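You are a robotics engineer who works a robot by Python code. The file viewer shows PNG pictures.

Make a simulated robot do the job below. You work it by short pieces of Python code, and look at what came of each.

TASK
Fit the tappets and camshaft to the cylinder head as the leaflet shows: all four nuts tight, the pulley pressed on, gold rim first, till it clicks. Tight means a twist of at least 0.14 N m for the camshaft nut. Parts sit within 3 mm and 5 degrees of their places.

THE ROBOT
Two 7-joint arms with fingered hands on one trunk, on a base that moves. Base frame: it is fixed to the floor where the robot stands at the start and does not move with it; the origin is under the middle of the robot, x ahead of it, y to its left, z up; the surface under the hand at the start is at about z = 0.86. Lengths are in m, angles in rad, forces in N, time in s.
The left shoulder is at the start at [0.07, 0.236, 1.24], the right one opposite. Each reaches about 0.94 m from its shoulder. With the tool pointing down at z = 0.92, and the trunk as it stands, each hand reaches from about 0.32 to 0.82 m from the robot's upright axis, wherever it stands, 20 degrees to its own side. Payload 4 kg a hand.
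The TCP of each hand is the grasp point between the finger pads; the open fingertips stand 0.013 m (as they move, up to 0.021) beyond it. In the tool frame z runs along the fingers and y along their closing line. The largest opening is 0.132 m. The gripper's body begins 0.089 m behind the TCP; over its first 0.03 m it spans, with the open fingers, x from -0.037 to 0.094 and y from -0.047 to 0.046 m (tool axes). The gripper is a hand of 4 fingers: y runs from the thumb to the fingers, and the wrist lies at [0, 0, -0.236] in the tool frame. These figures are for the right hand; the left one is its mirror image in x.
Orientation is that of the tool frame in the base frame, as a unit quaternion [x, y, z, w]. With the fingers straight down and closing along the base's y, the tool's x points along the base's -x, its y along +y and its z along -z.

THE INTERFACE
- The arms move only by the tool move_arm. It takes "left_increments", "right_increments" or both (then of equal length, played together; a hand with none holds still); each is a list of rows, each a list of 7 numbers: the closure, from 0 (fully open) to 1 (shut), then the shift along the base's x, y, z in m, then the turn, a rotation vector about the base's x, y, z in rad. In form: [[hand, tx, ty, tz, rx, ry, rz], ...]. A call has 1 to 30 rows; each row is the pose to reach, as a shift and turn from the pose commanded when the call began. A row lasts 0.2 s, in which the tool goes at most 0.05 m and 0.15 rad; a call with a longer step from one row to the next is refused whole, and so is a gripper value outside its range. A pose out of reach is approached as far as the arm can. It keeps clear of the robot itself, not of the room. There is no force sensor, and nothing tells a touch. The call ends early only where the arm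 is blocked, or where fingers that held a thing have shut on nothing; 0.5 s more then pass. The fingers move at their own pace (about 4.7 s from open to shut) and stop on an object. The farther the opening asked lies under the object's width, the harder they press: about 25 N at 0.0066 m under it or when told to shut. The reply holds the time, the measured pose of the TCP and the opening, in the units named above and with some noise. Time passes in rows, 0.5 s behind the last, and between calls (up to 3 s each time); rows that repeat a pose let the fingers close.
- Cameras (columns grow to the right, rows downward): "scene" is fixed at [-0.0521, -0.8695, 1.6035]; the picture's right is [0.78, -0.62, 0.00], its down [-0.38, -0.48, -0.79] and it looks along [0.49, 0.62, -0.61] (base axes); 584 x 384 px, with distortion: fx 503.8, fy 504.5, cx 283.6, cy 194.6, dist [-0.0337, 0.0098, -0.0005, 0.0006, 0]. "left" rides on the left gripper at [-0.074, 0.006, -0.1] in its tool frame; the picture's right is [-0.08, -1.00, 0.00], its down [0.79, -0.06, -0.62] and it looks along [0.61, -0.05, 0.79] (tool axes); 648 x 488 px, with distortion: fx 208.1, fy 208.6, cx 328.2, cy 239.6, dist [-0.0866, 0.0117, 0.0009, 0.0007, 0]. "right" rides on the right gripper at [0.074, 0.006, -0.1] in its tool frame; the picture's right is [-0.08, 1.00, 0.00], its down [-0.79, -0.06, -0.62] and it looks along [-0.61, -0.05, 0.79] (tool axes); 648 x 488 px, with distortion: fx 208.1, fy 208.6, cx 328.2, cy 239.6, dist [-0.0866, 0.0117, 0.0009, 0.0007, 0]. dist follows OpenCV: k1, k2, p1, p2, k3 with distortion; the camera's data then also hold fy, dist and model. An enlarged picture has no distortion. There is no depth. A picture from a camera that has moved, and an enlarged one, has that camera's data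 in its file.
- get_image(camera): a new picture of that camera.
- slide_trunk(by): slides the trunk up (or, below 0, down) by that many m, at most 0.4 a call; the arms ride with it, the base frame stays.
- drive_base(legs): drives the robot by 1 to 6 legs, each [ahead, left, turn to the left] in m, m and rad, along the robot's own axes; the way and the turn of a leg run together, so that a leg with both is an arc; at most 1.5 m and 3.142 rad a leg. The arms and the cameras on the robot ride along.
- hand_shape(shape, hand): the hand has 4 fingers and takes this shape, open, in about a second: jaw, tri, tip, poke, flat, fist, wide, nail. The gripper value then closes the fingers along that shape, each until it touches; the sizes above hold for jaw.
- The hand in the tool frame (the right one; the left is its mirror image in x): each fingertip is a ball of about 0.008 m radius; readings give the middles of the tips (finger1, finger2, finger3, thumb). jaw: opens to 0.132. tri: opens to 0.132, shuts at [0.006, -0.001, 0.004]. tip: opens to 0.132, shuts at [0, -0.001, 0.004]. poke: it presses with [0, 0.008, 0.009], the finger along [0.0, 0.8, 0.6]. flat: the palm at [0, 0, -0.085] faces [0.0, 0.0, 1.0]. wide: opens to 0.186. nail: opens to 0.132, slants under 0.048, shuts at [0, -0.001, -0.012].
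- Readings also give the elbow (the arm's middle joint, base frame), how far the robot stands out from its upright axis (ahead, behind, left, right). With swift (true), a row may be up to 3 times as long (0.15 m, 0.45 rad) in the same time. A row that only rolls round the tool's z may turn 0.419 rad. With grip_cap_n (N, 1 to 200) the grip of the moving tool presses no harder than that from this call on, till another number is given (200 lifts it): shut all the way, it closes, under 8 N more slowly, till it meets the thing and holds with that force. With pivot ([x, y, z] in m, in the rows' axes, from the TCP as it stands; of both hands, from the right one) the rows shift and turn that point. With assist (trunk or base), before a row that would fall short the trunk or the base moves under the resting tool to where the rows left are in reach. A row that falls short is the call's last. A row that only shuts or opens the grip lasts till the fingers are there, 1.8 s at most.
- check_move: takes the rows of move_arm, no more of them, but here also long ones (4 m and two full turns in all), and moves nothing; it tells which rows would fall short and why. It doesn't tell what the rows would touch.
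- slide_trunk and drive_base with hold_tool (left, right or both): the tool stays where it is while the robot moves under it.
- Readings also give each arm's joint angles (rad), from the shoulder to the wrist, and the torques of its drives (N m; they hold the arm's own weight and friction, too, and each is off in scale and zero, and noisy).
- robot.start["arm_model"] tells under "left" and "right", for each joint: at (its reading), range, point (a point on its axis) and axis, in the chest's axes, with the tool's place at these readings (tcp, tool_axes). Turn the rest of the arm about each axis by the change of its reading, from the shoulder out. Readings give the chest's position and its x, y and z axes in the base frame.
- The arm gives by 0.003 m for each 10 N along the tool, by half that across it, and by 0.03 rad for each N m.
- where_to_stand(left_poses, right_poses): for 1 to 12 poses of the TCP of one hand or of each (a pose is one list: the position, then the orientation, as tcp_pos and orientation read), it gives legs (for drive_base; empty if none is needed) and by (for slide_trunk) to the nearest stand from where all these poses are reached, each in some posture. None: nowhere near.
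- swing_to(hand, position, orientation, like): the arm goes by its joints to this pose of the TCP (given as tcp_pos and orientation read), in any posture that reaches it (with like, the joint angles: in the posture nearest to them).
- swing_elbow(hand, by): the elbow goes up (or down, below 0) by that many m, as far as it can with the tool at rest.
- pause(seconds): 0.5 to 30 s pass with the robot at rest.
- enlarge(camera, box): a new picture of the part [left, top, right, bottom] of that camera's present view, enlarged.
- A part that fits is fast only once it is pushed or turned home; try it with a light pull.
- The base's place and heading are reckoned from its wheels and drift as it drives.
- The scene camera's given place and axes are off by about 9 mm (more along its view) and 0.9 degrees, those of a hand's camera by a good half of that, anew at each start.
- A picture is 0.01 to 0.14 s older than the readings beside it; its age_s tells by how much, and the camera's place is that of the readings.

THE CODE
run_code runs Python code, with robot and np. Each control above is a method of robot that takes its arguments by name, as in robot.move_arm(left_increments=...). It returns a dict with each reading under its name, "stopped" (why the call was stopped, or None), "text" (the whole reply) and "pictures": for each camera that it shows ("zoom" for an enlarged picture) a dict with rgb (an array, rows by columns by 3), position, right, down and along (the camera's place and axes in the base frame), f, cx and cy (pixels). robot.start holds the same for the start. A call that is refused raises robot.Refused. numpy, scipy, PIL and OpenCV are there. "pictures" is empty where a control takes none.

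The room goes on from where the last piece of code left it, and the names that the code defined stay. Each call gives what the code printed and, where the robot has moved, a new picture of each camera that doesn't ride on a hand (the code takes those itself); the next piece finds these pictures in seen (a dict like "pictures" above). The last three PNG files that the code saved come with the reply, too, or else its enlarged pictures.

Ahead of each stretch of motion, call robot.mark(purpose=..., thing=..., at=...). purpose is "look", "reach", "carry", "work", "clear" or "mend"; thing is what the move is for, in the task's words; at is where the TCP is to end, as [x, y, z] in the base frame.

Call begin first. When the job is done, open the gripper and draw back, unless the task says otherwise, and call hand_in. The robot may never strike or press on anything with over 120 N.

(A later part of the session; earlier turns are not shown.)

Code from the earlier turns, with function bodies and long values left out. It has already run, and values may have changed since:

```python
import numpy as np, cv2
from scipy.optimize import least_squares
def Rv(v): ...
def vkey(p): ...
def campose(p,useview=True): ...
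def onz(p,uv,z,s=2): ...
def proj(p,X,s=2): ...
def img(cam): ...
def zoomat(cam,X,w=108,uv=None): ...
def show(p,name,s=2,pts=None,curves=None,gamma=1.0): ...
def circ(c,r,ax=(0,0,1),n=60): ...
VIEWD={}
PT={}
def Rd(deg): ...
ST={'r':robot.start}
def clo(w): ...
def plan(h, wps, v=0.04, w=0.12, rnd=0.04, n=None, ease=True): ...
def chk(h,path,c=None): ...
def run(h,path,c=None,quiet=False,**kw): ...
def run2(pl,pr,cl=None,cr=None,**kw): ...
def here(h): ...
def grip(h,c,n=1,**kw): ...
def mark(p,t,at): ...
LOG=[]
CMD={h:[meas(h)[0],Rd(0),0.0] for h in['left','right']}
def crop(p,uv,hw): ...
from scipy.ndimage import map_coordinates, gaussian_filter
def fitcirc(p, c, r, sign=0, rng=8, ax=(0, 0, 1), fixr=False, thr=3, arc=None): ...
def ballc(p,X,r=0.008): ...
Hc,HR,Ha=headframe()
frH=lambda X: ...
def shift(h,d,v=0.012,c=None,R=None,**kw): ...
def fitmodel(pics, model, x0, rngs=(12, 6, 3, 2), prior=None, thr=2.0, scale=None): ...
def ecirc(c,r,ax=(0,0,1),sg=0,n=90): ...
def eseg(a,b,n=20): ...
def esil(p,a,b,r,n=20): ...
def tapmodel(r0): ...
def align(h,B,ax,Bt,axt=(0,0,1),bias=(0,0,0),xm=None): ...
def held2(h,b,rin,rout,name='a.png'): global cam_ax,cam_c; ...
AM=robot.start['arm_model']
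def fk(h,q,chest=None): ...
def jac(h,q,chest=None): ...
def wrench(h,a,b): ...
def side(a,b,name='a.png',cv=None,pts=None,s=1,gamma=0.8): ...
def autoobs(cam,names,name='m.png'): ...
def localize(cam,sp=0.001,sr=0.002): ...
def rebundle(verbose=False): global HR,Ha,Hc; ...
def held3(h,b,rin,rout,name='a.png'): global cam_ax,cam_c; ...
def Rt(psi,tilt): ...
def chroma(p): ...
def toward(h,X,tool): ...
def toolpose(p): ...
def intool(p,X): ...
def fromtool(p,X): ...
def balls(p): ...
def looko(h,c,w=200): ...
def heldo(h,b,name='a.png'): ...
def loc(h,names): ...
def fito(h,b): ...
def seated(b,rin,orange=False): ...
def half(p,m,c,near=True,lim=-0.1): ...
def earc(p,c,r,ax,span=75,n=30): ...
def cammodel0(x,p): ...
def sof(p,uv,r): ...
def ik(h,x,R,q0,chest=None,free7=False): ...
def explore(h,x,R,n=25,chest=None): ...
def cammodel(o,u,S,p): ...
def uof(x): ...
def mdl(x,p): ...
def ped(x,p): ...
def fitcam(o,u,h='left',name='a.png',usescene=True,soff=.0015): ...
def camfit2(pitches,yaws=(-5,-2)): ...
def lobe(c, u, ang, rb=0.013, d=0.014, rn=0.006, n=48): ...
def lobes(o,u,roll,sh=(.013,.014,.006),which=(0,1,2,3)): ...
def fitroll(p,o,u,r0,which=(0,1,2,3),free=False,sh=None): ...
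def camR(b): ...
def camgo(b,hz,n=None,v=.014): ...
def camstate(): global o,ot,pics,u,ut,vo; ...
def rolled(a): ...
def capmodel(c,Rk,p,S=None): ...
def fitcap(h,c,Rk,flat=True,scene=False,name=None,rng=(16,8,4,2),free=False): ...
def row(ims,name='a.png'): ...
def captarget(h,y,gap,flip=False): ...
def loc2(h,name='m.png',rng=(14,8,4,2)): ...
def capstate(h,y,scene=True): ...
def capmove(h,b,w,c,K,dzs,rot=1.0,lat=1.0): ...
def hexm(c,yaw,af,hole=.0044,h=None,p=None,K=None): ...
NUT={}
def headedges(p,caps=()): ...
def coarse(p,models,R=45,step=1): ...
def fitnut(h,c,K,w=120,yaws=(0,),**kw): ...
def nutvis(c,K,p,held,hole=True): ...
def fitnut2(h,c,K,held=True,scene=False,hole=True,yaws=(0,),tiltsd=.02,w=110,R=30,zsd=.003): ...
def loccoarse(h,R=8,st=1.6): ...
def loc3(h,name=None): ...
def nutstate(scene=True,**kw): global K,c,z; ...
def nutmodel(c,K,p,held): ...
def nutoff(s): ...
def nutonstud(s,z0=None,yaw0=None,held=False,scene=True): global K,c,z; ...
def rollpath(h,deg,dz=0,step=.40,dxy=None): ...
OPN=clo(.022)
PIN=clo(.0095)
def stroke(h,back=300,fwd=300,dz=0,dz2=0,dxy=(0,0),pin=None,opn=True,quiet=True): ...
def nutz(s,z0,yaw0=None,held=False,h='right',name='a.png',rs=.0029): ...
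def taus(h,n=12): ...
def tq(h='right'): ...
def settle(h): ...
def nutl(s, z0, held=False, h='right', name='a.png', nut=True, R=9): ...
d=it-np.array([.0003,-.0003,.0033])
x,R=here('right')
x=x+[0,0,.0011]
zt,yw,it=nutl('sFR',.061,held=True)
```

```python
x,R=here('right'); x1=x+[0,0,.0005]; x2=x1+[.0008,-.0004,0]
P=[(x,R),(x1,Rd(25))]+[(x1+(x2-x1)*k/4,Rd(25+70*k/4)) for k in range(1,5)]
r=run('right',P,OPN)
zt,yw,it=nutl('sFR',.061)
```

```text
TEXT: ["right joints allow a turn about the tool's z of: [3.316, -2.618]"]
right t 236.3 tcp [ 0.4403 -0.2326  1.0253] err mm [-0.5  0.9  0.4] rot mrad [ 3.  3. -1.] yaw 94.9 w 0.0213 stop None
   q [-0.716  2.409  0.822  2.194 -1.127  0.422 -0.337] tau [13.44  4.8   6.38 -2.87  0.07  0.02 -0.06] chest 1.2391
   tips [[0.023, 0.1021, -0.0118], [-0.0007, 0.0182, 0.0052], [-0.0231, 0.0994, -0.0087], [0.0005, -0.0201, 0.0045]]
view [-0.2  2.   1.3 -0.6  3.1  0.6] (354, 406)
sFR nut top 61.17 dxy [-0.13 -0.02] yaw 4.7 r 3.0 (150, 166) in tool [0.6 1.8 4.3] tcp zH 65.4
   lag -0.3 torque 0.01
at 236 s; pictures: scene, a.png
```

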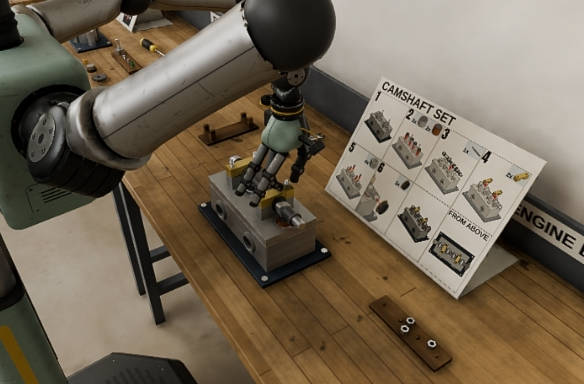

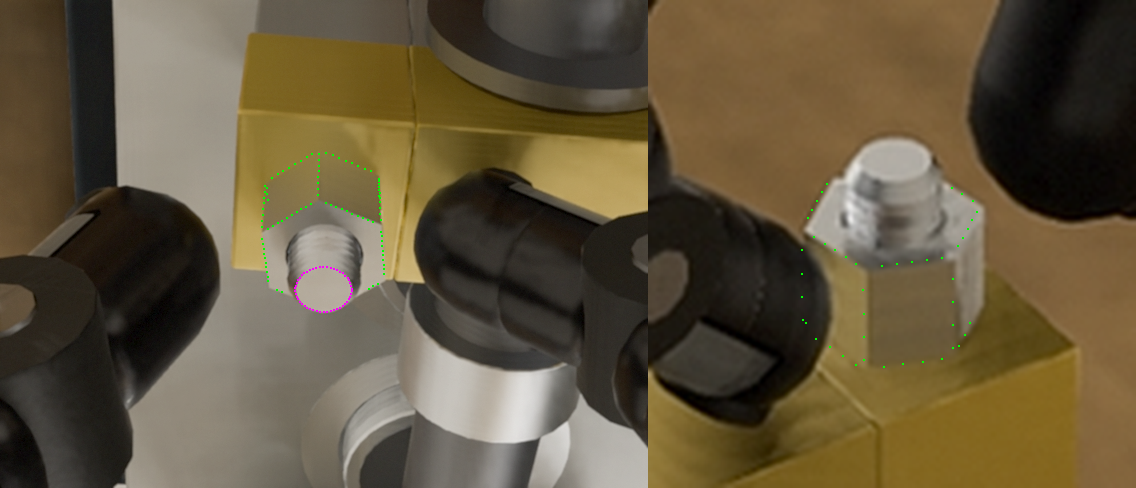

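```python
x,R=here('right'); x1=x+R@np.array([.0003,.0016,.0006]); x2=x1-[0,0,.0012]
P=[(x1,R),(x1,R),(x2,R),(x2,R),(x2,R),(x2,Rd(87)),(x2,Rd(79))]
r=run('right',P,[OPN,PIN,PIN,1,1,1,1])
zt,yw,it=nutl('sFR',.061,held=True); print(wrench('right',LOG[-2],LOG[-1]))
```

```text
TEXT: ["right joints allow a turn about the tool's z of: [2.967, -2.967]"]
right t 238.6 tcp [ 0.439  -0.2321  1.0249] err mm [-0.2  1.8  1.8] rot mrad [3. 3. 2.] yaw 79.1 w 0.012 stop None
   q [-0.733  2.393  0.846  2.197 -1.15   0.415 -0.061] tau [12.67  3.94  5.96 -3.07 -0.38  0.42  0.03] chest 1.2386
   tips [[0.0232, 0.081, 0.0034], [0.0, 0.0111, 0.0041], [-0.023, 0.0853, -0.0003], [0.0002, -0.0131, 0.0027]]
view [ 0.1  2.4 -0.2 -0.2  0.1  5.7] (366, 408)
sFR nut top 61.19 dxy [-0.05  0.13] yaw 55.2 r 3.01 (100, 113) in tool [0.3 0.7 3.3] tcp zH 64.5
   lag 5.9 torque 0.1
[-0.04  1.92 -1.07 -0.28 -0.47  0.09]
at 239 s; pictures: scene, a.png
```

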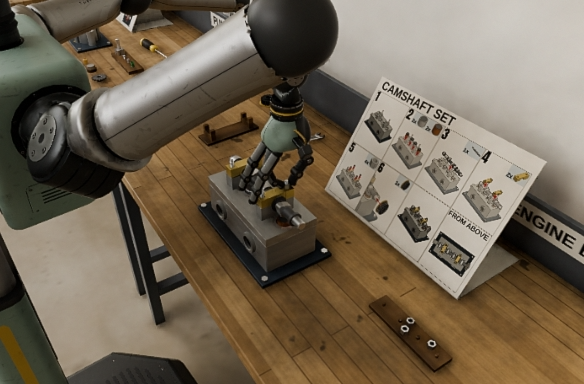

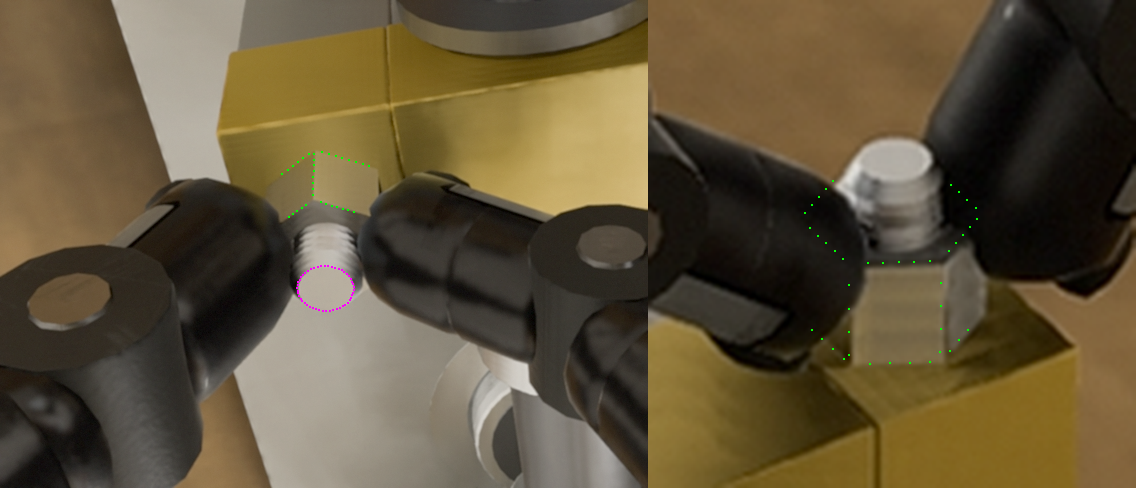

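```python
r=run('right',rollpath('right',-18,step=.16))
zt,yw,it=nutl('sFR',.061,held=True); print(wrench('right',LOG[-3],LOG[-1]))
```

```text
TEXT: ["right joints allow a turn about the tool's z of: [2.793, -3.316]"]
right t 239.5 tcp [ 0.4391 -0.2321  1.0248] err mm [-0.1  1.8  1.7] rot mrad [-3.  1.  1.] yaw 61.1 w 0.012 stop None
   q [-0.74   2.393  0.857  2.199 -1.157  0.41   0.257] tau [11.82  3.58  5.62 -1.94 -0.08  0.86  0.05] chest 1.2387
   tips [[0.0231, 0.0768, 0.0025], [0.0, 0.0111, 0.0041], [-0.0233, 0.0778, 0.0037], [0.0002, -0.0131, 0.0027]]
view [-0.1  1.1  1.1 -0.2 -0.5  2.5] (354, 407)
sFR nut top 61.2 dxy [-0.03  0.08] yaw 42.6 r 3.0 (92, 109) in tool [0.2 0.8 3.4] tcp zH 64.6
   lag 11.4 torque 0.12
[ 2.75  1.24  0.84 -0.55 -0.15  0.11]
at 239 s; pictures: scene, a.png
```

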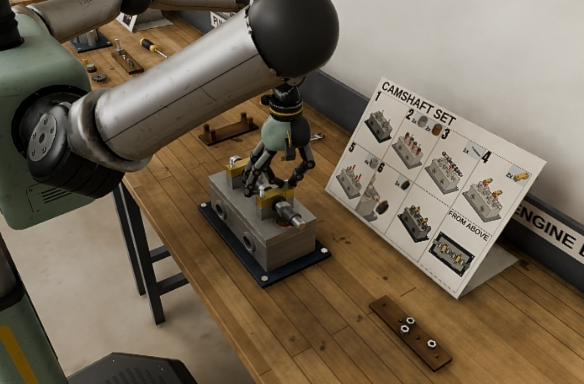

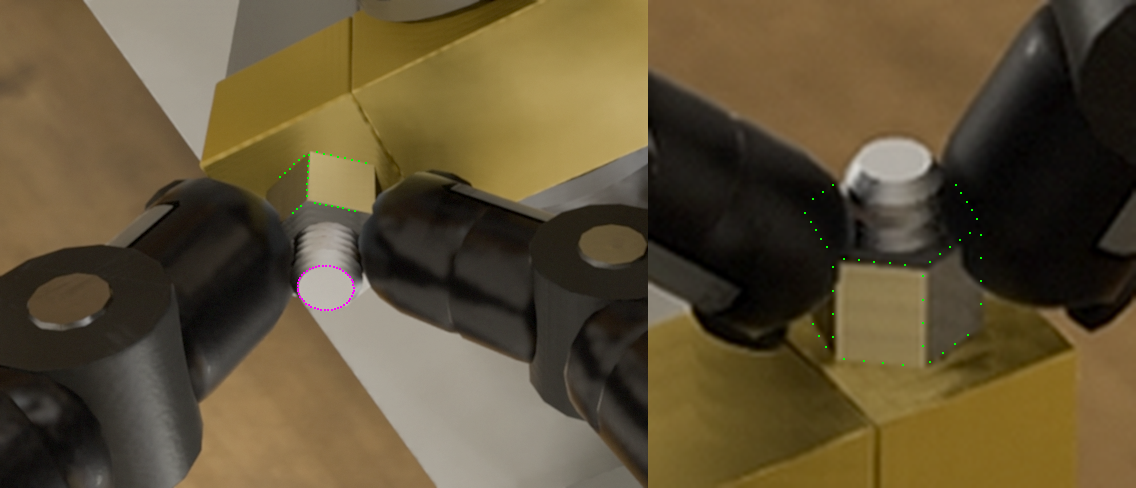

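```python
r=run('right',rollpath('right',-16,step=.16))
zt,yw,it=nutl('sFR',.061,held=True); print(wrench('right',LOG[-4],LOG[-1]))
```

```text
TEXT: ["right joints allow a turn about the tool's z of: [2.443, -3.491]"]
right t 240.3 tcp [ 0.4366 -0.2335  1.0289] err mm [-2.6  0.4  5.8] rot mrad [-4.  0. -8.] yaw 44.6 w 0.0105 stop None
   q [-0.757  2.379  0.888  2.196 -1.192  0.412  0.532] tau [ 9.43  4.58  5.3  -2.56  1.6  -0.31 -0.11] chest 1.2404
   tips [[0.0231, 0.0768, 0.0025], [0.0004, 0.0092, 0.0027], [-0.0233, 0.0778, 0.0037], [0.0004, -0.0103, 0.0008]]
view [ 0.1  2.8  0.5 -0.9 -3.   3.3] (313, 352)
sFR nut top 61.09 dxy [-0.11  0.02] yaw 40.6 r 2.99 (79, 90) in tool [-3.   0.3  7.4] tcp zH 68.5
   lag 25.8 torque -0.04
[-3.65 -3.58 11.07 -0.28 -0.22 -0.05]
at 240 s; pictures: scene, a.png
```

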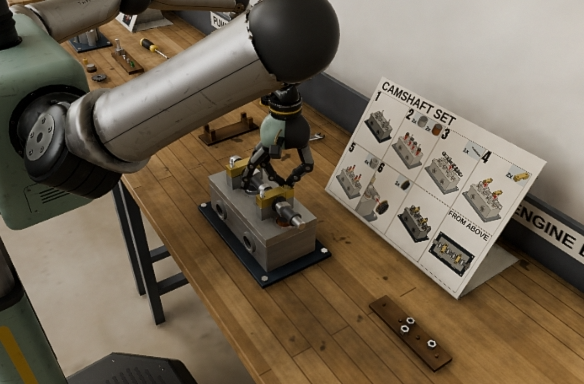

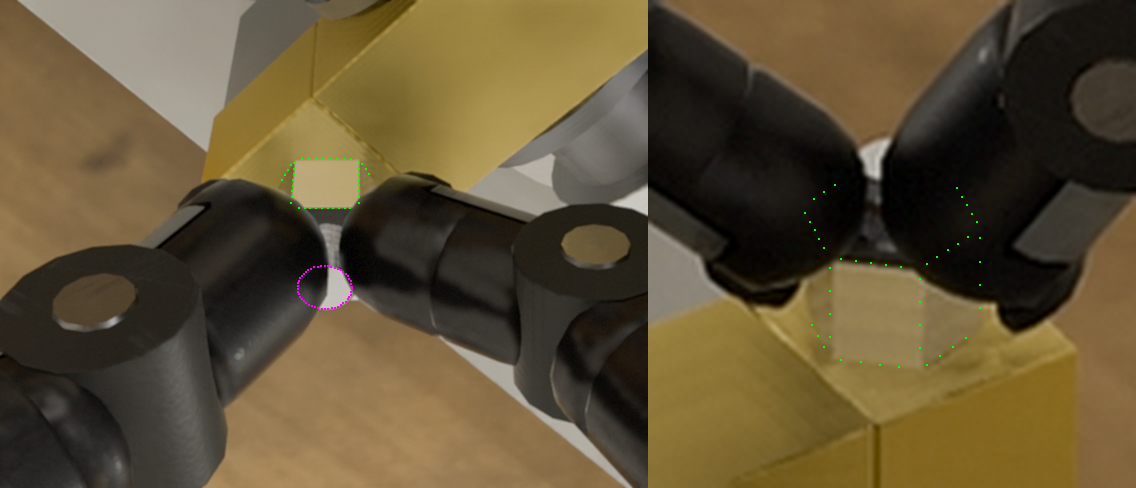

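```python
mark('clear','camshaft nut',CMD['right'][0]+[0,0,.02])
x,R=here('right')
r=run('right',[(x+[0,0,.002],R),(x+[0,0,.008],R),(x+[0,0,.02],R)],clo(.024))
zt,yw,it=nutl('sFR',.061,name='c.png')
Wc=np.array([.715,.075,.866])
zs=zoomat('scene',Wc,97); show(zs,'a.png',2,gamma=.8)
pl=img('left'); print(proj(pl,Wc,1)); show(pl,'b.png',2,gamma=.8)
```

```text
TEXT: ["right joints allow a turn about the tool's z of: [2.443, -3.491]"]
right t 241.5 tcp [ 0.4386 -0.2319  1.0454] err mm [-0.6  2.   2.3] rot mrad [-3.  3. -1.] yaw 44.9 w 0.0246 stop None
   q [-0.721  2.386  0.899  2.189 -1.206  0.454  0.525] tau [12.52  4.91  6.54 -3.55  0.    0.08 -0.1 ] chest 1.2406
   tips [[0.023, 0.0947, -0.0063], [0.0005, 0.0194, 0.0039], [-0.0227, 0.0952, -0.0057], [-0.0001, -0.0199, 0.0032]]
view [-1.5  2.5  2.5  0.2 -1.7  0.1] (337, 370)
sFR nut top 61.13 dxy [-0.07  0.17] yaw 40.6 r 3.01 (146, 156) in tool [ 0.  -0.2 23.5] tcp zH 84.6
   lag 25.6 torque -0.03
[541.8893 287.0485]
at 242 s; pictures: scene, c.png, a.png, b.png
```

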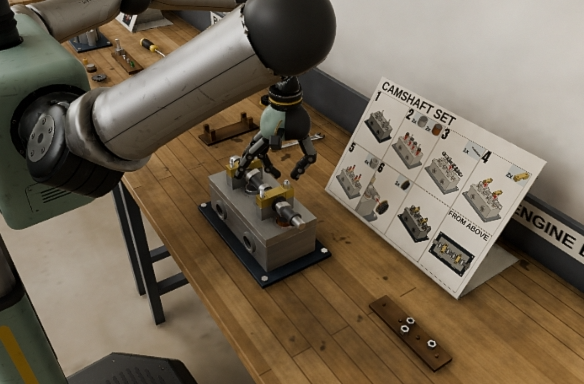

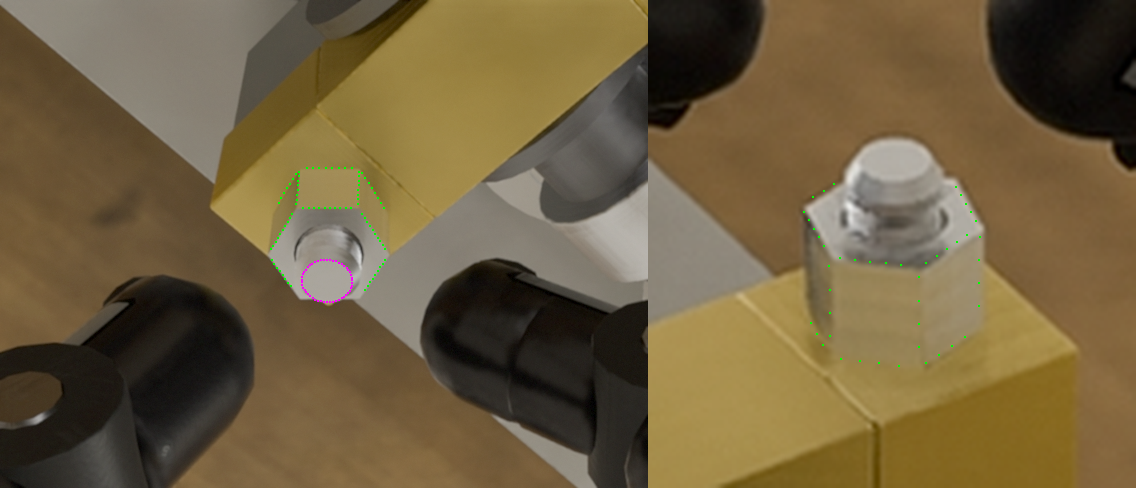

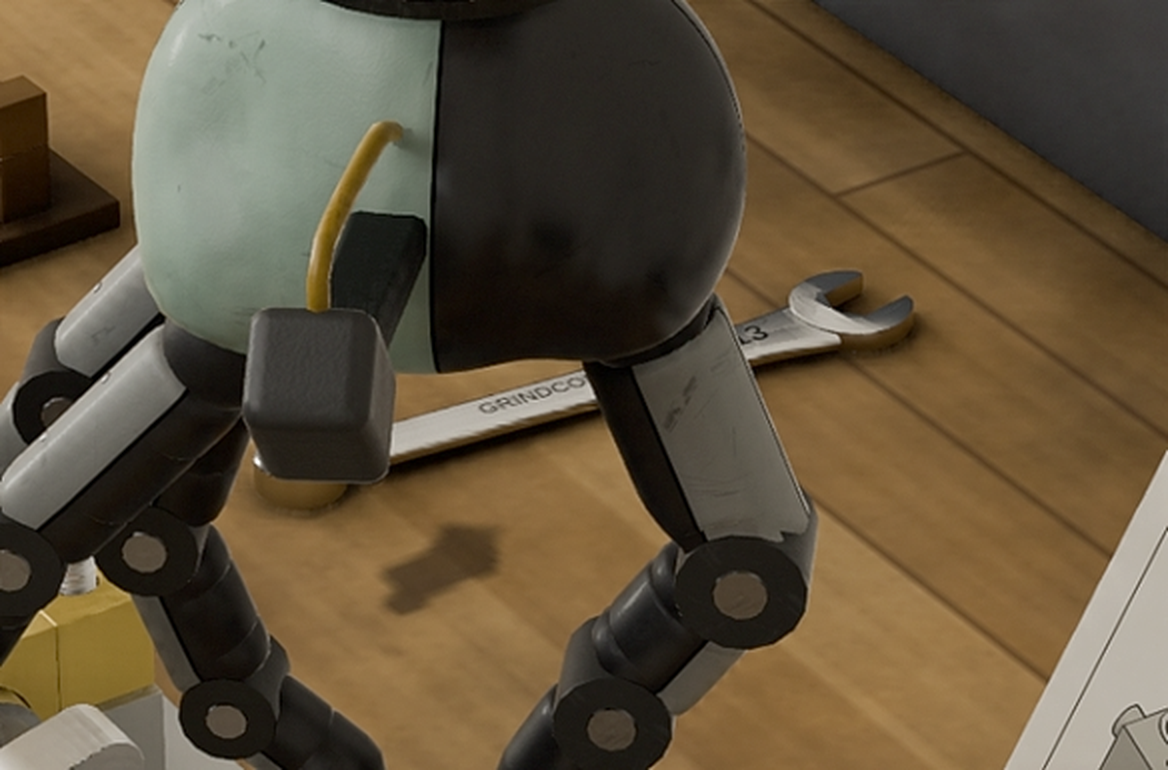

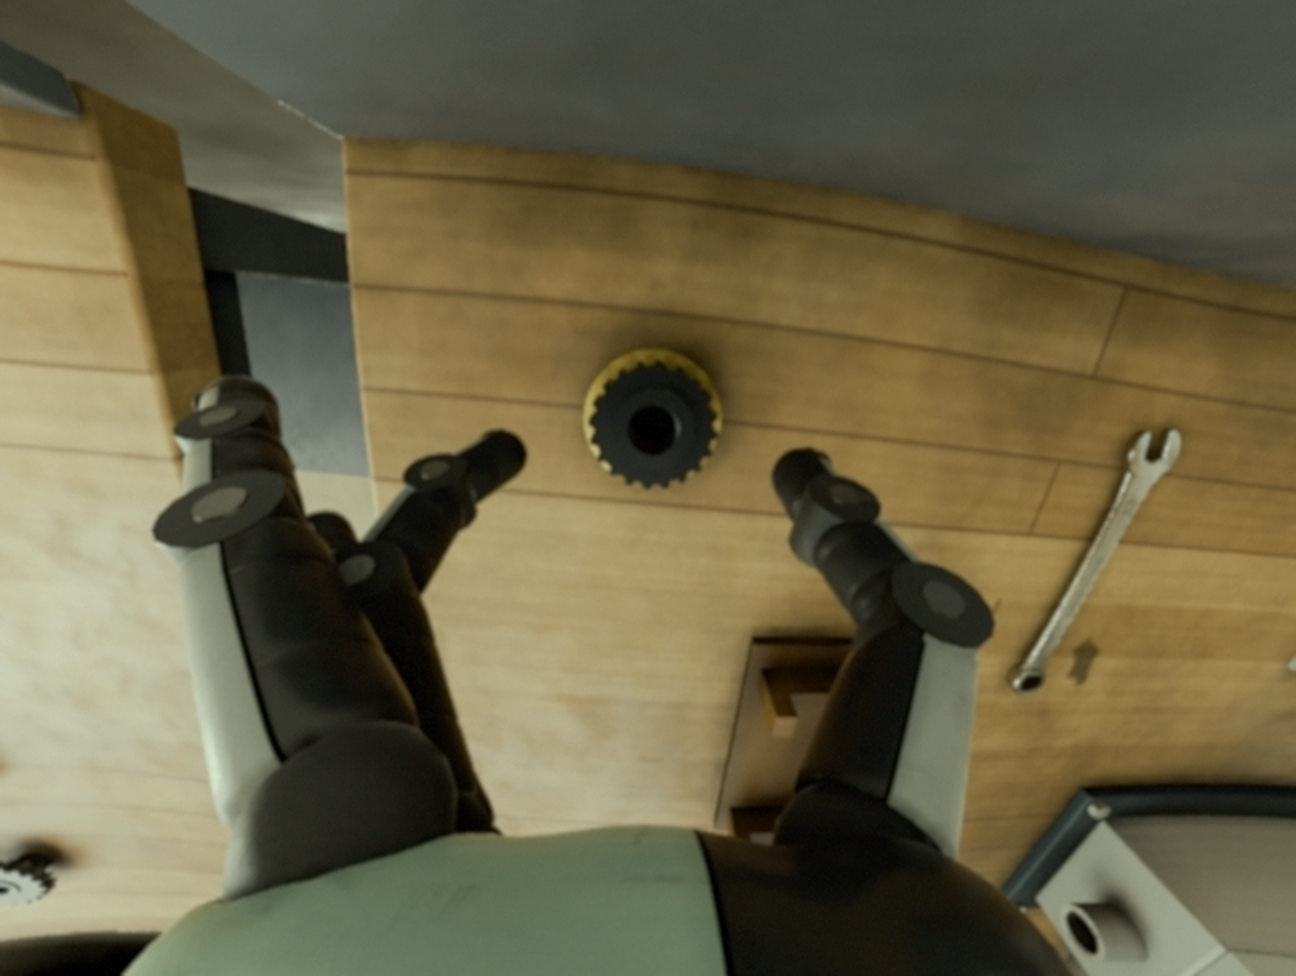

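```python
last={}
for l in LOG:
    for h in('left','right'):
        T=np.array(l[h+'_fingertips']); g=(T[1,1]-T[3,1]-.0176)*1000; w=l[h+'_grip_width']*1000
        if h not in last or abs(last[h]-g)>1.2:
            print(l['clock'],h,l[h+'_shape'],'gap',round(g,1),'w',round(w,1),'spare y',round(T[0,1]*1000),'z',(T[[1,3],2]*1000).round(1)); last[h]=g
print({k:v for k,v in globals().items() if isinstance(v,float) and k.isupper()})
zl=zoomat('left',np.array([.785,.06,.866]),108); zl2=zoomat('left',np.array([.643,.087,.866]),108)
row([show(zl,None,1,gamma=.8),show(zl2,None,1,gamma=.8)])
```

```text
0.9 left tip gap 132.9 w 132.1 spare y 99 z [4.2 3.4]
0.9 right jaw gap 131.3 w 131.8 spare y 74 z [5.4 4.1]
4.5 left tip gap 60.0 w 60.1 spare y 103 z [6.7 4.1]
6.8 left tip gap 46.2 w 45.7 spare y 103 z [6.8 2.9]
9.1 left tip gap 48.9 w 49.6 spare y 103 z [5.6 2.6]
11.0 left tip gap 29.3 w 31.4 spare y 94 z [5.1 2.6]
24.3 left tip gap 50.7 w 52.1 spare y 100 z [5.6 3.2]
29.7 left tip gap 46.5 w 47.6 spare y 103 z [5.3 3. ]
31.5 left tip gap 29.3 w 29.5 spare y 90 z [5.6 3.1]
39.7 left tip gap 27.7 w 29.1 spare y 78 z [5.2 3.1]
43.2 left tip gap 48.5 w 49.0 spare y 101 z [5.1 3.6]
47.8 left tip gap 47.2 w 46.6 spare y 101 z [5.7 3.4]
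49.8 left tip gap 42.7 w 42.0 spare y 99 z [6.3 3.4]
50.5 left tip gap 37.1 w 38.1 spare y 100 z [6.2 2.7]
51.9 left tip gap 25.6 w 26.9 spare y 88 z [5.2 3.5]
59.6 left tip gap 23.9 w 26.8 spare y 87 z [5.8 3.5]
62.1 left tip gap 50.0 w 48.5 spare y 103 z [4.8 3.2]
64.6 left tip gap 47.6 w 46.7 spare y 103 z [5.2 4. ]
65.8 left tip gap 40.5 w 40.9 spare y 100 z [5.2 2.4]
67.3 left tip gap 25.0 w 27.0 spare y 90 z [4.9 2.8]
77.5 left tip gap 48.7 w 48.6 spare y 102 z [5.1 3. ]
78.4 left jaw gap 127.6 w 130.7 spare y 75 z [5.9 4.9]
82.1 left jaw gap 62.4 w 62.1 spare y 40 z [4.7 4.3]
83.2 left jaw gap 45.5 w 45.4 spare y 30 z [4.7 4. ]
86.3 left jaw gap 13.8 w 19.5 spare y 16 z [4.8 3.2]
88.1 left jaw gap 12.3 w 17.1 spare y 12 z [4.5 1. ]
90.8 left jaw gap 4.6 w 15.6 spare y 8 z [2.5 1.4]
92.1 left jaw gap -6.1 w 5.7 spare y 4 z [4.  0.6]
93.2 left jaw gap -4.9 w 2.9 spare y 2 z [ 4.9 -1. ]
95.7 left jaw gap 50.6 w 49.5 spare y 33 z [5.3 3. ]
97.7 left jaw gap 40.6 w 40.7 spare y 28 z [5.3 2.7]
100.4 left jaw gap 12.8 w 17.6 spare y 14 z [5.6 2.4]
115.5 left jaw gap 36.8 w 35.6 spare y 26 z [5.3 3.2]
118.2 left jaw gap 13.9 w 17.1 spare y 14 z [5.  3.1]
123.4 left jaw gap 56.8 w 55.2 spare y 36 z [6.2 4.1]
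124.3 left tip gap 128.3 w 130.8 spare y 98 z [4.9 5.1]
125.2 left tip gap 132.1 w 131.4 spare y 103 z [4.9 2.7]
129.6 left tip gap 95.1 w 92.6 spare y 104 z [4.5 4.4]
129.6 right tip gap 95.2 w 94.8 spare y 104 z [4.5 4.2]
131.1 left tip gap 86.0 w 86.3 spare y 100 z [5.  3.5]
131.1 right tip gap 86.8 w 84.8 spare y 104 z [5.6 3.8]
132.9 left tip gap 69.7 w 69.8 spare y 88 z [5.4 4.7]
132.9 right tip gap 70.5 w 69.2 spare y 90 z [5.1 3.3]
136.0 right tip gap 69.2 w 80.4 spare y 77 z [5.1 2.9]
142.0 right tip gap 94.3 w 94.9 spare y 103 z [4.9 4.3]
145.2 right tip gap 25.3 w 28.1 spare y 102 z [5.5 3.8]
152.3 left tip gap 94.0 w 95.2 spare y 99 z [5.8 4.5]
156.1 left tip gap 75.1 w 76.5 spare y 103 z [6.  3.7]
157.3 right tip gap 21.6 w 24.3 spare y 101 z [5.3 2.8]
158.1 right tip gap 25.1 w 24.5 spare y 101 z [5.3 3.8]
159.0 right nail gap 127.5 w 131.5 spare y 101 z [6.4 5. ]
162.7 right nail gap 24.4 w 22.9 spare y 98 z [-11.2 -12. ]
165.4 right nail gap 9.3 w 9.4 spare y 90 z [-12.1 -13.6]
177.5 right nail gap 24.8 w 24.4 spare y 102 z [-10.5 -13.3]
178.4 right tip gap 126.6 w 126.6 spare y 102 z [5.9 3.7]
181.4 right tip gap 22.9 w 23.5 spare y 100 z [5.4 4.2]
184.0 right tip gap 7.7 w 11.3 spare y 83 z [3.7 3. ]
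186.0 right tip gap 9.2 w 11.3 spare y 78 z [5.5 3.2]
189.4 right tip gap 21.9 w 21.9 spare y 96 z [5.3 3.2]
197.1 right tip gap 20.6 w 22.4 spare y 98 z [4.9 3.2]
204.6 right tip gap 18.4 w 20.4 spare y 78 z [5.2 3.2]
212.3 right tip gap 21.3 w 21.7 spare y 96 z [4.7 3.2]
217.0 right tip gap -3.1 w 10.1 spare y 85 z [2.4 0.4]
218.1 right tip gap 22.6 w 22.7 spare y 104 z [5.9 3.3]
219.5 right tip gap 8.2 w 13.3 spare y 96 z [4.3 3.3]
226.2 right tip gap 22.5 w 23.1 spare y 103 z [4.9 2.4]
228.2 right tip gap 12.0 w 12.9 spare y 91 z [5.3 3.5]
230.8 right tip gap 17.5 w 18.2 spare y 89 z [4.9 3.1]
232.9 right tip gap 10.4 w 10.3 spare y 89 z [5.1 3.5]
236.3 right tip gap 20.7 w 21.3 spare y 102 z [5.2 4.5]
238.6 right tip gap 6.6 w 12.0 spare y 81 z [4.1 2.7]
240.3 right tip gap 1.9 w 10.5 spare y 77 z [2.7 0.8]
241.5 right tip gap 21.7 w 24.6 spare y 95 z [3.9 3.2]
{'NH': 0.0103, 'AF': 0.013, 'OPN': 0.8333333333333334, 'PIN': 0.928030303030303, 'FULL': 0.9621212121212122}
at 242 s; pictures: a.png
```

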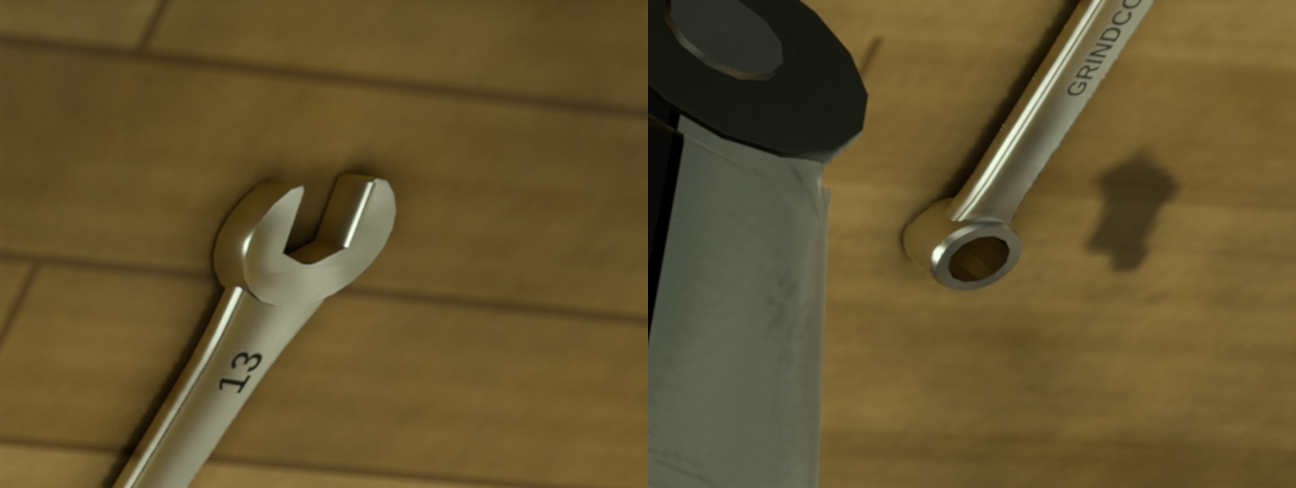

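```python
print(np.array(AM['right']['range']))
c0=np.array(ST['r']['chest position']); C0=np.eye(3); q0=np.array(ST['r']['right_joint angles'])
for dy in(0,.04,.06,.08):
    for nm,X,R in [(s,PT[s]+[0,0,dz],Rd(90)) for s in('sNR','sFL','sNL') for dz in(0,.03)]+[('n4',np.array([.4687,-.6016,.885]),Rd(90)),('pul',np.array([.57,.02,.88]),Rd(0))]:
        q,e=ik('right',X,R,q0,(c0+[0,dy,0],C0)); print(dy,nm,q.round(2),round(e*1000,1))
print({k:v for k,v in NUT.items()})
```

```text
[[-1.1519  2.9671]
 [-0.4014  2.5656]
 [-2.5656  2.5656]
 [ 0.0349  2.5133]
 [-1.4661  1.4661]
 [-2.0071  2.0071]
 [-3.002   3.002 ]]
0 sNR [-0.69  2.32  0.89  2.39 -1.17  0.4  -0.12] 0.0
0 sNR [-0.62  2.32  0.92  2.37 -1.2   0.49 -0.14] 0.0
0 sFL [-1.15  2.57  1.39  2.08 -1.4   0.33 -0.07] 9.4
0 sFL [-1.13  2.57  1.45  2.06 -1.47  0.38 -0.08] 9.2
0 sNL [-1.15  2.57  1.46  2.26 -1.41  0.34  0.12] 5.2
0 sNL [-1.12  2.57  1.52  2.24 -1.47  0.42  0.11] 4.4
0 n4 [-0.82  2.1   0.15  1.44 -0.87  0.44 -1.28] 0.0
0 pul [-1.15  2.57  0.9   1.97 -0.62  0.08  1.37] 135.9
0.04 sNR [-0.64  2.21  0.82  2.38 -1.24  0.39 -0.26] 0.0
0.04 sNR [-0.63  2.19  0.92  2.36 -1.33  0.47 -0.28] 0.0
0.04 sFL [-1.02  2.53  1.22  2.1  -1.32  0.38 -0.12] 0.0
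0.04 sFL [-0.88  2.56  1.13  2.09 -1.26  0.48 -0.11] 0.0
0.04 sNL [-0.94  2.51  1.21  2.3  -1.25  0.39  0.07] 0.0
0.04 sNL [-0.77  2.54  1.1   2.29 -1.16  0.5   0.07] 0.0
0.04 n4 [-0.9   2.07  0.2   1.28 -0.91  0.5  -1.4 ] 0.0
0.04 pul [-1.15  2.57  0.88  1.94 -0.66  0.1   1.34] 112.8
0.06 sNR [-0.61  2.16  0.78  2.37 -1.28  0.38 -0.33] 0.0
0.06 sNR [-0.49  2.19  0.74  2.35 -1.27  0.48 -0.35] 0.0
0.06 sFL [-0.88  2.52  1.04  2.12 -1.19  0.41 -0.13] 0.0
0.06 sFL [-0.8   2.53  1.03  2.11 -1.19  0.5  -0.14] 0.0
0.06 sNL [-0.88  2.47  1.12  2.32 -1.21  0.39  0.03] 0.0
0.06 sNL [-0.73  2.49  1.04  2.31 -1.15  0.5   0.02] 0.0
0.06 n4 [-0.91  2.12  0.1   1.23 -0.8   0.59 -1.38] 0.0
0.06 pul [-1.15  2.57  0.88  1.93 -0.68  0.11  1.33] 101.7
0.08 sNR [-0.56  2.11  0.72  2.35 -1.3   0.38 -0.41] 0.0
0.08 sNR [-0.49  2.12  0.74  2.34 -1.34  0.47 -0.42] 0.0
0.08 sFL [-0.81  2.51  0.93  2.14 -1.13  0.43 -0.17] 0.0
0.08 sFL [-0.76  2.5   0.96  2.12 -1.18  0.5  -0.19] 0.0
0.08 sNL [-0.75  2.46  0.96  2.34 -1.11  0.41 -0.01] 0.0
0.08 sNL [-0.68  2.45  0.98  2.32 -1.14  0.5  -0.03] 0.0
0.08 n4 [-0.93  2.2  -0.07  1.19 -0.6   0.7  -1.27] 0.0
0.08 pul [-1.15  2.57  0.87  1.91 -0.71  0.12  1.31] 91.0
{'n1': (array([ 0.4667, -0.5056,  0.88  ]), np.float64(0.09591631247081686)), 'n2': (array([ 0.4774, -0.5457,  0.8801]), np.float64(-0.14730164500457135)), 'n3': (array([ 0.4558, -0.5515,  0.88  ]), np.float64(0.0005539404744247034)), 'n4': (array([ 0.4687, -0.6016,  0.88  ]), np.float64(0.45186809819915924))}
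at 242 s; pictures: none, as the robot has not moved
```

```python
rg=np.array(AM['right']['range'])
def marg(q): return round(float(np.minimum(q-rg[:,0],rg[:,1]-q)[:6].min()),2)
def Rp(roll,tilt=0):
    # tool z along +y_H (tilted down by tilt), roll 0: tool x up
    zt=HR[:,1]*np.cos(np.radians(tilt))-np.array([0,0,1])*np.sin(np.radians(tilt)); yt=HR[:,0]; xt=np.cross(yt,zt)
    return np.stack([xt,yt,zt],1)@Rv([0,0,np.radians(roll)])
print(Rp(0))
for nm,X,R in [('press',frH([0,-.16,.03]),Rp(0)),('sNR',PT['sNR'],Rd(90)),('sFL',PT['sFL'],Rd(90)),('sNL',PT['sNL'],Rd(90)),('n2',NUT['n2'][0],Rd(90)),('n4',NUT['n4'][0],Rd(90)),('pul',np.array([.57,.02,.88]),Rd(0))]:
    o=explore('right',X,R,30); A=[a for a in o if a[1][1]<1.57]; B=[a for a in o if a[1][1]>=1.57]
    print(nm)
    for S in(A,B):
        for a in sorted(S,key=lambda a:-a[0])[:2]: print('   ',a)
print(LOG[0]['right_joint angles'],LOG[0]['left_joint angles'])
```

```text
[[ 0.      0.9965  0.0841]
 [ 0.     -0.0841  0.9965]
 [ 1.      0.      0.    ]]
press
    (0.67, array([-0.23,  1.38, -0.14,  1.64, -0.74,  1.33]), array([ 0.09, -0.57,  1.17]))
    (0.67, array([-0.23,  1.38, -0.14,  1.64, -0.74,  1.33]), array([ 0.09, -0.57,  1.17]))
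sNR
    (0.0, array([ 2.12,  0.93, -1.83,  2.37, -1.47,  0.36]), array([ 0.28, -0.49,  1.36]))
    (0.0, array([ 2.12,  0.93, -1.83,  2.37, -1.47,  0.36]), array([ 0.28, -0.49,  1.36]))
    (0.12, array([-0.56,  2.41,  0.71,  2.39, -1.01,  0.42]), array([ 0.24, -0.45,  1.46]))
    (0.12, array([-0.55,  2.42,  0.7 ,  2.39, -1.  ,  0.42]), array([ 0.24, -0.45,  1.46]))
sFL
    (0.22, array([ 2.15,  0.49, -1.95,  2.06, -1.25,  0.4 ]), array([ 0.35, -0.37,  1.41]))
    (0.11, array([ 2.06,  0.51, -1.83,  2.05, -1.36,  0.36]), array([ 0.36, -0.38,  1.38]))
sNL
    (0.17, array([ 2.12,  0.53, -1.83,  2.25, -1.29,  0.38]), array([ 0.35, -0.38,  1.4 ]))
    (0.16, array([ 2.1 ,  0.53, -1.81,  2.25, -1.31,  0.38]), array([ 0.35, -0.38,  1.39]))
n2
    (0.42, array([1.89, 0.13, 2.14, 1.56, 0.96, 0.32]), array([ 0.4 , -0.3 ,  1.33]))
    (0.21, array([1.7 , 0.05, 1.89, 1.49, 1.26, 0.15]), array([ 0.42, -0.28,  1.27]))
    (0.34, array([-0.79,  2.22,  0.05,  1.6 , -0.71,  0.42]), array([ 0.25, -0.51,  1.37]))
    (0.33, array([-0.83,  2.13,  0.21,  1.57, -0.87,  0.37]), array([ 0.23, -0.52,  1.35]))
n4
    (0.39, array([1.91, 0.3 , 2.18, 1.43, 0.91, 0.42]), array([ 0.38, -0.36,  1.33]))
    (0.24, array([2.03, 0.37, 2.32, 1.47, 0.68, 0.51]), array([ 0.36, -0.38,  1.36]))
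    (0.35, array([-0.8 ,  2.2 , -0.03,  1.47, -0.67,  0.51]), array([ 0.24, -0.51,  1.36]))
    (0.3, array([-0.8 ,  2.26, -0.12,  1.48, -0.55,  0.54]), array([ 0.25, -0.5 ,  1.37]))
pul
    (0.36, array([ 1.83, -0.04, -2.18,  1.31, -1.02,  0.4 ]), array([ 0.41, -0.19,  1.31]))
    (0.29, array([ 1.74, -0.  , -2.03,  1.27, -1.17,  0.3 ]), array([ 0.42, -0.2 ,  1.29]))
[-0.138, 2.354, 0.124, 1.721, -1.358, 0.754, 0.342] [2.421, 0.063, -1.972, 1.574, -1.237, 0.845, -1.662]
at 242 s; pictures: none, as the robot has not moved
```

```python
zl=zoomat('left',PT['pul']-[0,0,.01],108); zs=zoomat('scene',PT['pul'],97)
cv=[circ(PT['pul'],.009),circ(PT['pul'],.026),circ(np.r_[PT['pul'][:2],.865],.030)]
row([show(zl,None,1.3,curves=cv,gamma=.5),show(crop(zs,proj(zs,PT['pul']-[0,0,.01],1),79),None,4,gamma=.5,curves=cv)])
print(intool(zl,PT['pul'])*1000, vkey(zl) in VIEWD, CMD['left'][0])
for dy in(.10,.12):
  for X in([.575,-.06,.88],[.575,-.06,.95],[.57,-.08,.88]):
    q,e=ik('right',np.array(X),Rd(180),q0,(c0+[0,dy,0],C0)); print(dy,X,q.round(2),round(e*1000,1))
ql=np.array(ST['r']['left_joint angles'])
for ps in(-20,-35,-45):
    q,e=ik('left',np.array([.57,-.08,.88]),Rt(ps,18),ql,(c0,C0)); print(ps,q.round(2),round(e*1000,1))
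```

```text
[11.5211 -3.6798 39.8641] False [0.7929 0.319  0.9246]
0.1 [0.575, -0.06, 0.88] [-1.15  2.57  0.81  1.8  -0.82  0.19 -1.95] 45.0
0.1 [0.575, -0.06, 0.95] [-1.15  2.57  1.02  1.74 -1.09  0.27 -1.99] 27.2
0.1 [0.57, -0.08, 0.88] [-1.15  2.57  0.79  1.78 -0.85  0.21 -1.98] 34.8
0.12 [0.575, -0.06, 0.88] [-1.15  2.57  0.79  1.77 -0.84  0.21 -1.98] 36.7
0.12 [0.575, -0.06, 0.95] [-1.15  2.57  1.    1.71 -1.12  0.29 -2.03] 19.1
0.12 [0.57, -0.08, 0.88] [-1.15  2.57  0.78  1.75 -0.86  0.23 -2.01] 26.9
-20 [ 1.5   0.05 -1.67  1.43 -1.29 -0.32 -2.15] 0.0
-35 [ 1.45  0.12 -1.6   1.45 -1.27 -0.31 -2.48] 0.0
-45 [ 1.54  0.14 -1.72  1.47 -1.14 -0.18 -2.62] 0.0
at 242 s; pictures: a.png
```

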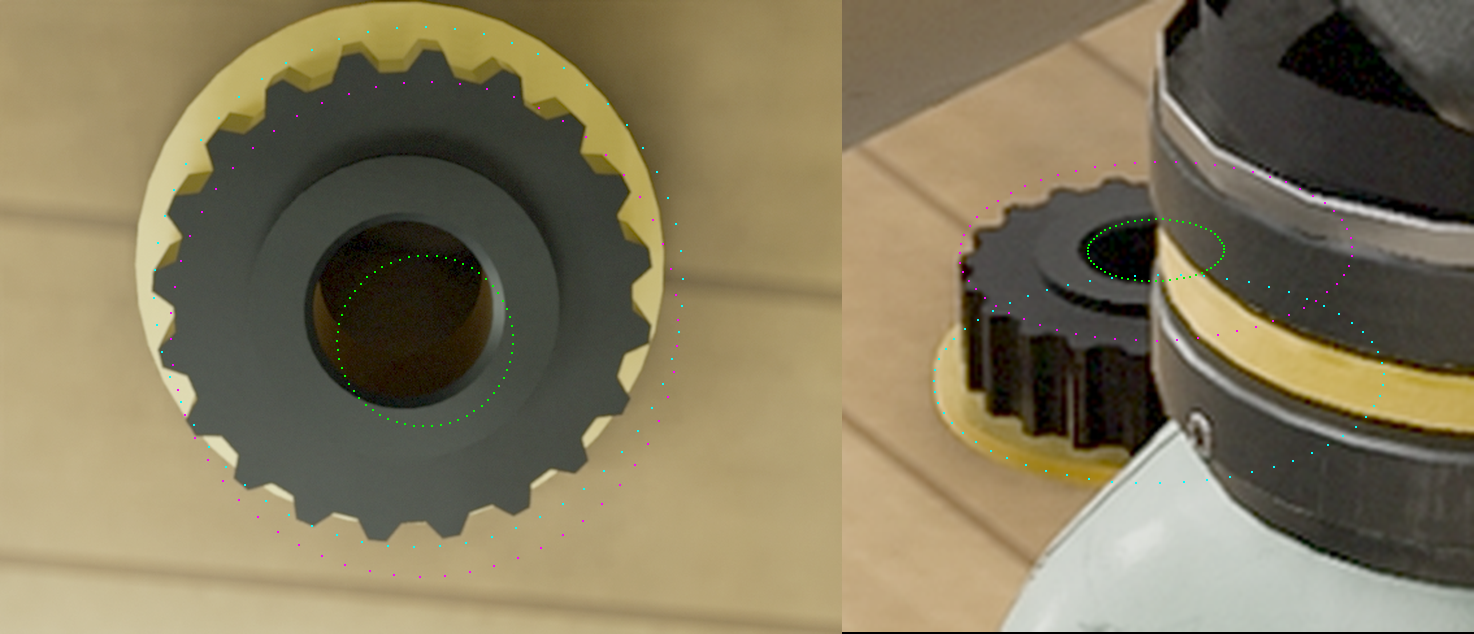

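```python
def ikm(h,x,R,q0,chest,m=.15):
    rg=np.array(AM[h]['range'])
    def f(q):
        a,T,_,_=fk(h,q,chest); mm=np.minimum(q-rg[:,0],rg[:,1]-q)[:6]
        return np.r_[a-x,.2*np.cross(T[:,2],R[:,2]),.2*(1-T[:,2]@R[:,2]),.004*np.maximum(.4-mm,0)**2,1e-5*(q-q0)]
    s=least_squares(f,np.clip(q0,rg[:,0]+1e-3,rg[:,1]-1e-3),bounds=rg.T,max_nfev=40); return s.x,np.linalg.norm(s.fun[:7])
def chestat(x,y,th,dz=0): return (np.array([x,y,1.24+dz])+Rv([0,0,np.radians(th)])@np.array([.0053,0,0]),Rv([0,0,np.radians(th)]))
qp=np.array([-0.23,1.38,-0.14,1.64,-0.74,1.33,0])
TG=[('sNR',PT['sNR'],Rd(90),q0),('sFL',PT['sFL'],Rd(90),q0),('sNL',PT['sNL'],Rd(90),q0),('n4',NUT['n4'][0],Rd(90),q0),('sp1',np.array([.57,-.06,.88]),Rd(180),q0),('sp2',np.array([.56,-.13,.88]),Rd(180),q0),('press',frH([0,-.16,.03]),Rp(0),qp)]
for b in[(0,.08,0),(0,.05,10),(0,.1,10),(0,.15,10),(0,.05,20),(0,.1,20),(0,0,25),(0,.2,0),(0,.2,5)]:
    out=[]
    for nm,X,R,qq in TG:
        q,e=ikm('right',X,R,qq,chestat(*b)); out.append('%s %s'%(nm,marg(q) if e<.001 else 'X%d'%(e*1000)))
    print(b,out)
```

```text
(0, 0.08, 0) ['sNR 0.16', 'sFL 0.1', 'sNL 0.15', 'n4 0.2', 'sp1 X51', 'sp2 X19', 'press 0.42']
(0, 0.05, 10) ['sNR 0.01', 'sFL 0.23', 'sNL 0.05', 'n4 0.04', 'sp1 X14', 'sp2 0.07', 'press 0.14']
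(0, 0.1, 10) ['sNR 0.06', 'sFL 0.22', 'sNL 0.03', 'n4 0.37', 'sp1 0.02', 'sp2 0.13', 'press 0.19']
(0, 0.15, 10) ['sNR 0.14', 'sFL 0.23', 'sNL 0.03', 'n4 0.25', 'sp1 0.1', 'sp2 0.2', 'press 0.09']
(0, 0.05, 20) ['sNR X15', 'sFL 0.1', 'sNL X14', 'n4 0.39', 'sp1 0.13', 'sp2 0.25', 'press 0.13']
(0, 0.1, 20) ['sNR X2', 'sFL 0.1', 'sNL X17', 'n4 0.38', 'sp1 0.21', 'sp2 0.32', 'press 0.15']
(0, 0, 25) ['sNR X31', 'sFL 0.07', 'sNL X19', 'n4 0.54', 'sp1 0.13', 'sp2 0.27', 'press X13']
(0, 0.2, 0) ['sNR 0.32', 'sFL 0.28', 'sNL 0.19', 'n4 X22', 'sp1 X5', 'sp2 0.06', 'press 0.03']
(0, 0.2, 5) ['sNR 0.27', 'sFL 0.32', 'sNL 0.13', 'n4 0.17', 'sp1 0.07', 'sp2 0.15', 'press 0.01']
at 242 s; pictures: none, as the robot has not moved
```

```python
zl=zoomat('left',PT['pul']-[0,0,.01],120)
cb=onz(zl,proj(zl,PT['pul'],1)+np.array([-20,-31])/1.3*108/120,.8836,1)
cb,rb,k=fitcirc(zl,cb,.016,0,5,thr=.8); print('hub',cb,rb,k)
cr,rr,k=fitcirc(zl,np.r_[cb[:2],.865],.030,0,6); print('rim',cr,rr,k)
n2=NUT['n2'][0]; tgt=n2+[.0007,-.003,.030]
mark('reach','camshaft nut',n2+[0,0,.003])
x,R=here('right'); pr=plan('right',[(x+[.005,-.03,.02],Rd(55)),(np.array([.47,-.44,1.04]),Rd(115)),(tgt,Rd(154))],v=.04,w=.13,rnd=.08)
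xl=np.r_[cb[:2],.905]+[-.0015,0,0]; pl=plan('left',[(xl,CMD['left'][1])],n=8)
print(len(pr),chk('right',pr))
r=run2(pl,pr,clo(.072),clo(.024))
```

```text
hub [0.796  0.3212 0.8836] 0.01578796792373038 77
rim [0.7956 0.3212 0.865 ] 0.02977040956292475 86
17 every row is in reach
TEXT: ["left joints allow a turn about the tool's z of: [0.524, -6.109]", "right joints allow a turn about the tool's z of: [5.411, -1.047]"]
left t 246.1 tcp [0.7944 0.323  0.9055] err mm [-0.1  1.8  0.5] rot mrad [-3.  3. -5.] yaw -3.3 w 0.0724 stop None
   q [ 1.672  0.346 -2.206  0.651 -0.927  0.412 -2.684] tau [24.45 -0.57  4.69 -4.42  0.55 -0.28 -0.13] chest 1.2396
   tips [[-0.023, 0.1009, -0.0105], [-0.0003, 0.0448, 0.0063], [0.0236, 0.0997, -0.0096], [0.0003, -0.0464, 0.0045]]
right t 246.1 tcp [ 0.4771 -0.5452  0.9124] err mm [-1.   3.5  2.3] rot mrad [-2.  0.  2.] yaw 154.1 w 0.0246 stop None
   q [-0.689  2.168  0.115  1.627 -0.881  0.412 -2.232] tau [13.3  12.47  5.86 -3.16 -0.09 -0.03 -0.02] chest 1.2396
   tips [[0.0233, 0.1029, -0.0118], [0.0003, 0.0198, 0.0048], [-0.0227, 0.1011, -0.0116], [0.0005, -0.0208, 0.0031]]
at 246 s; pictures: scene, 1637_zoom.png
```

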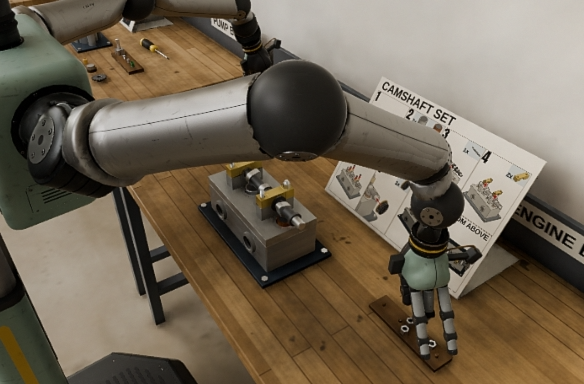

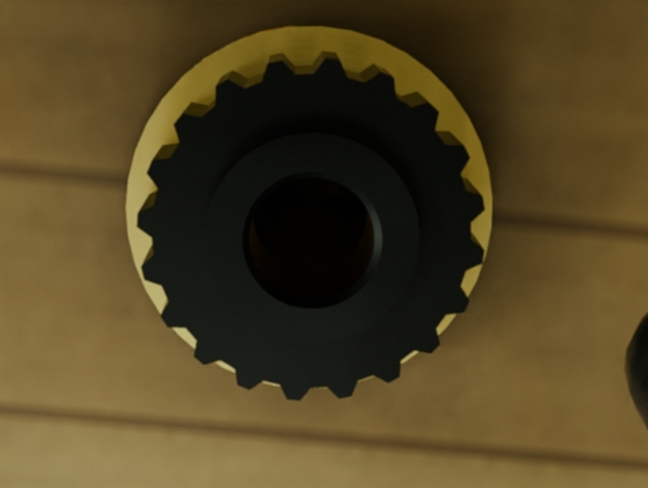

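```python
def loctray(names,h='right',name='a.png',held=None):
    full=settle(h); k=vkey(full); VIEWD.pop(k,None); t,R_=campose(full)
    M=[]
    for n in names:
        c_,a=NUT[n]; K_=Rv([0,0,a]); C,T=nutmodel(c_,K_,full,None); ok=nutvis(c_,K_,full,None,True); M.append((C[ok],T[ok]))
    C=np.concatenate([m[0] for m in M]); T=np.concatenate([m[1] for m in M])
    zw=zoomat(h,np.mean([NUT[n][0] for n in names],0)-[0,0,.005],190 if len(names)>1 else 120)
    a=gaussian_filter(zw['rgb'].astype(float),(1.3,1.3,0)); gy,gx=np.gradient(a,axis=(0,1)); H,W=a.shape[:2]
    uv=proj(zw,C,1); tg=proj(zw,C+1e-4*T,1)-uv; n=np.c_[tg[:,1],-tg[:,0]]; n/=np.linalg.norm(n,axis=1)[:,None]
    def score(D):
        c=(C[None]-t-D[:,None])@R_; U=np.clip(np.round(c[...,0]/c[...,2]*zw['f']+zw['cx']).astype(int),0,W-1); V=np.clip(np.round(c[...,1]/c[...,2]*zw['f']+zw['cy']).astype(int),0,H-1)
        return np.sqrt(np.linalg.norm(gx[V,U]*n[None,:,0,None]+gy[V,U]*n[None,:,1,None],axis=2)).mean(1)
    g=np.arange(-7,7.01,.7)*.001; D=np.stack(np.meshgrid(g,g,g[5:-5]),-1).reshape(-1,3); d=D[score(D).argmax()]
    e,k0=fitmodel([zw],lambda e,p:[((C-t-e[:3])@Rv(e[3:])+t,T,0)],np.r_[d,0,0,0],rngs=(3,2,2),prior=lambda e:np.r_[np.tile(e[3:]/[.0015,.0015,.01],3),e[2]/.002],thr=1.2)
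    VIEWD[k]=e; it=intool(full,NUT[names[0]][0]); print('view',(e*1000).round(1),k0,names[0],'in tool',(it*1000).round(1))
    show(zw,name,1.6,curves=[C],gamma=.7); return it
itn=loctray(['n2','n3','n4'])
settle('left'); zl=zoomat('left',cb-[0,0,.008],150)
cb2,rb,k=fitcirc(zl,cb,.0158,0,6,thr=.8); print('hub',cb2,rb,k,intool(zl,cb2)*1000)
cr2,rr,k=fitcirc(zl,np.r_[cb2[:2],.865],.0298,0,6); print('rim',cr2,rr,k)
zs=zoomat('scene',PT['pul'],97); T=fromtool(zl,np.array(ST['r']['left_fingertips']))
row([show(zl,None,1,gamma=.6,curves=[circ(cb2,rb),circ(cr2,rr)]),show(zs,None,1.27,gamma=.6,curves=[circ(cb2,rb),circ(cr2,rr),ballc(zs,T[1],.0082),ballc(zs,T[3],.0095)])],'b.png')
```

```text
view [-0.5  1.9  1.3 -0.3 -3.8 -0.3] (384, 466) n2 in tool [ 2.   1.9 33.3]
hub [0.7956 0.3199 0.8836] 0.01585804721002164 70 [ 4.923  -2.4186 22.4086]
rim [0.7952 0.3199 0.865 ] 0.02994562532773733 78
at 246 s; pictures: a.png, b.png
```

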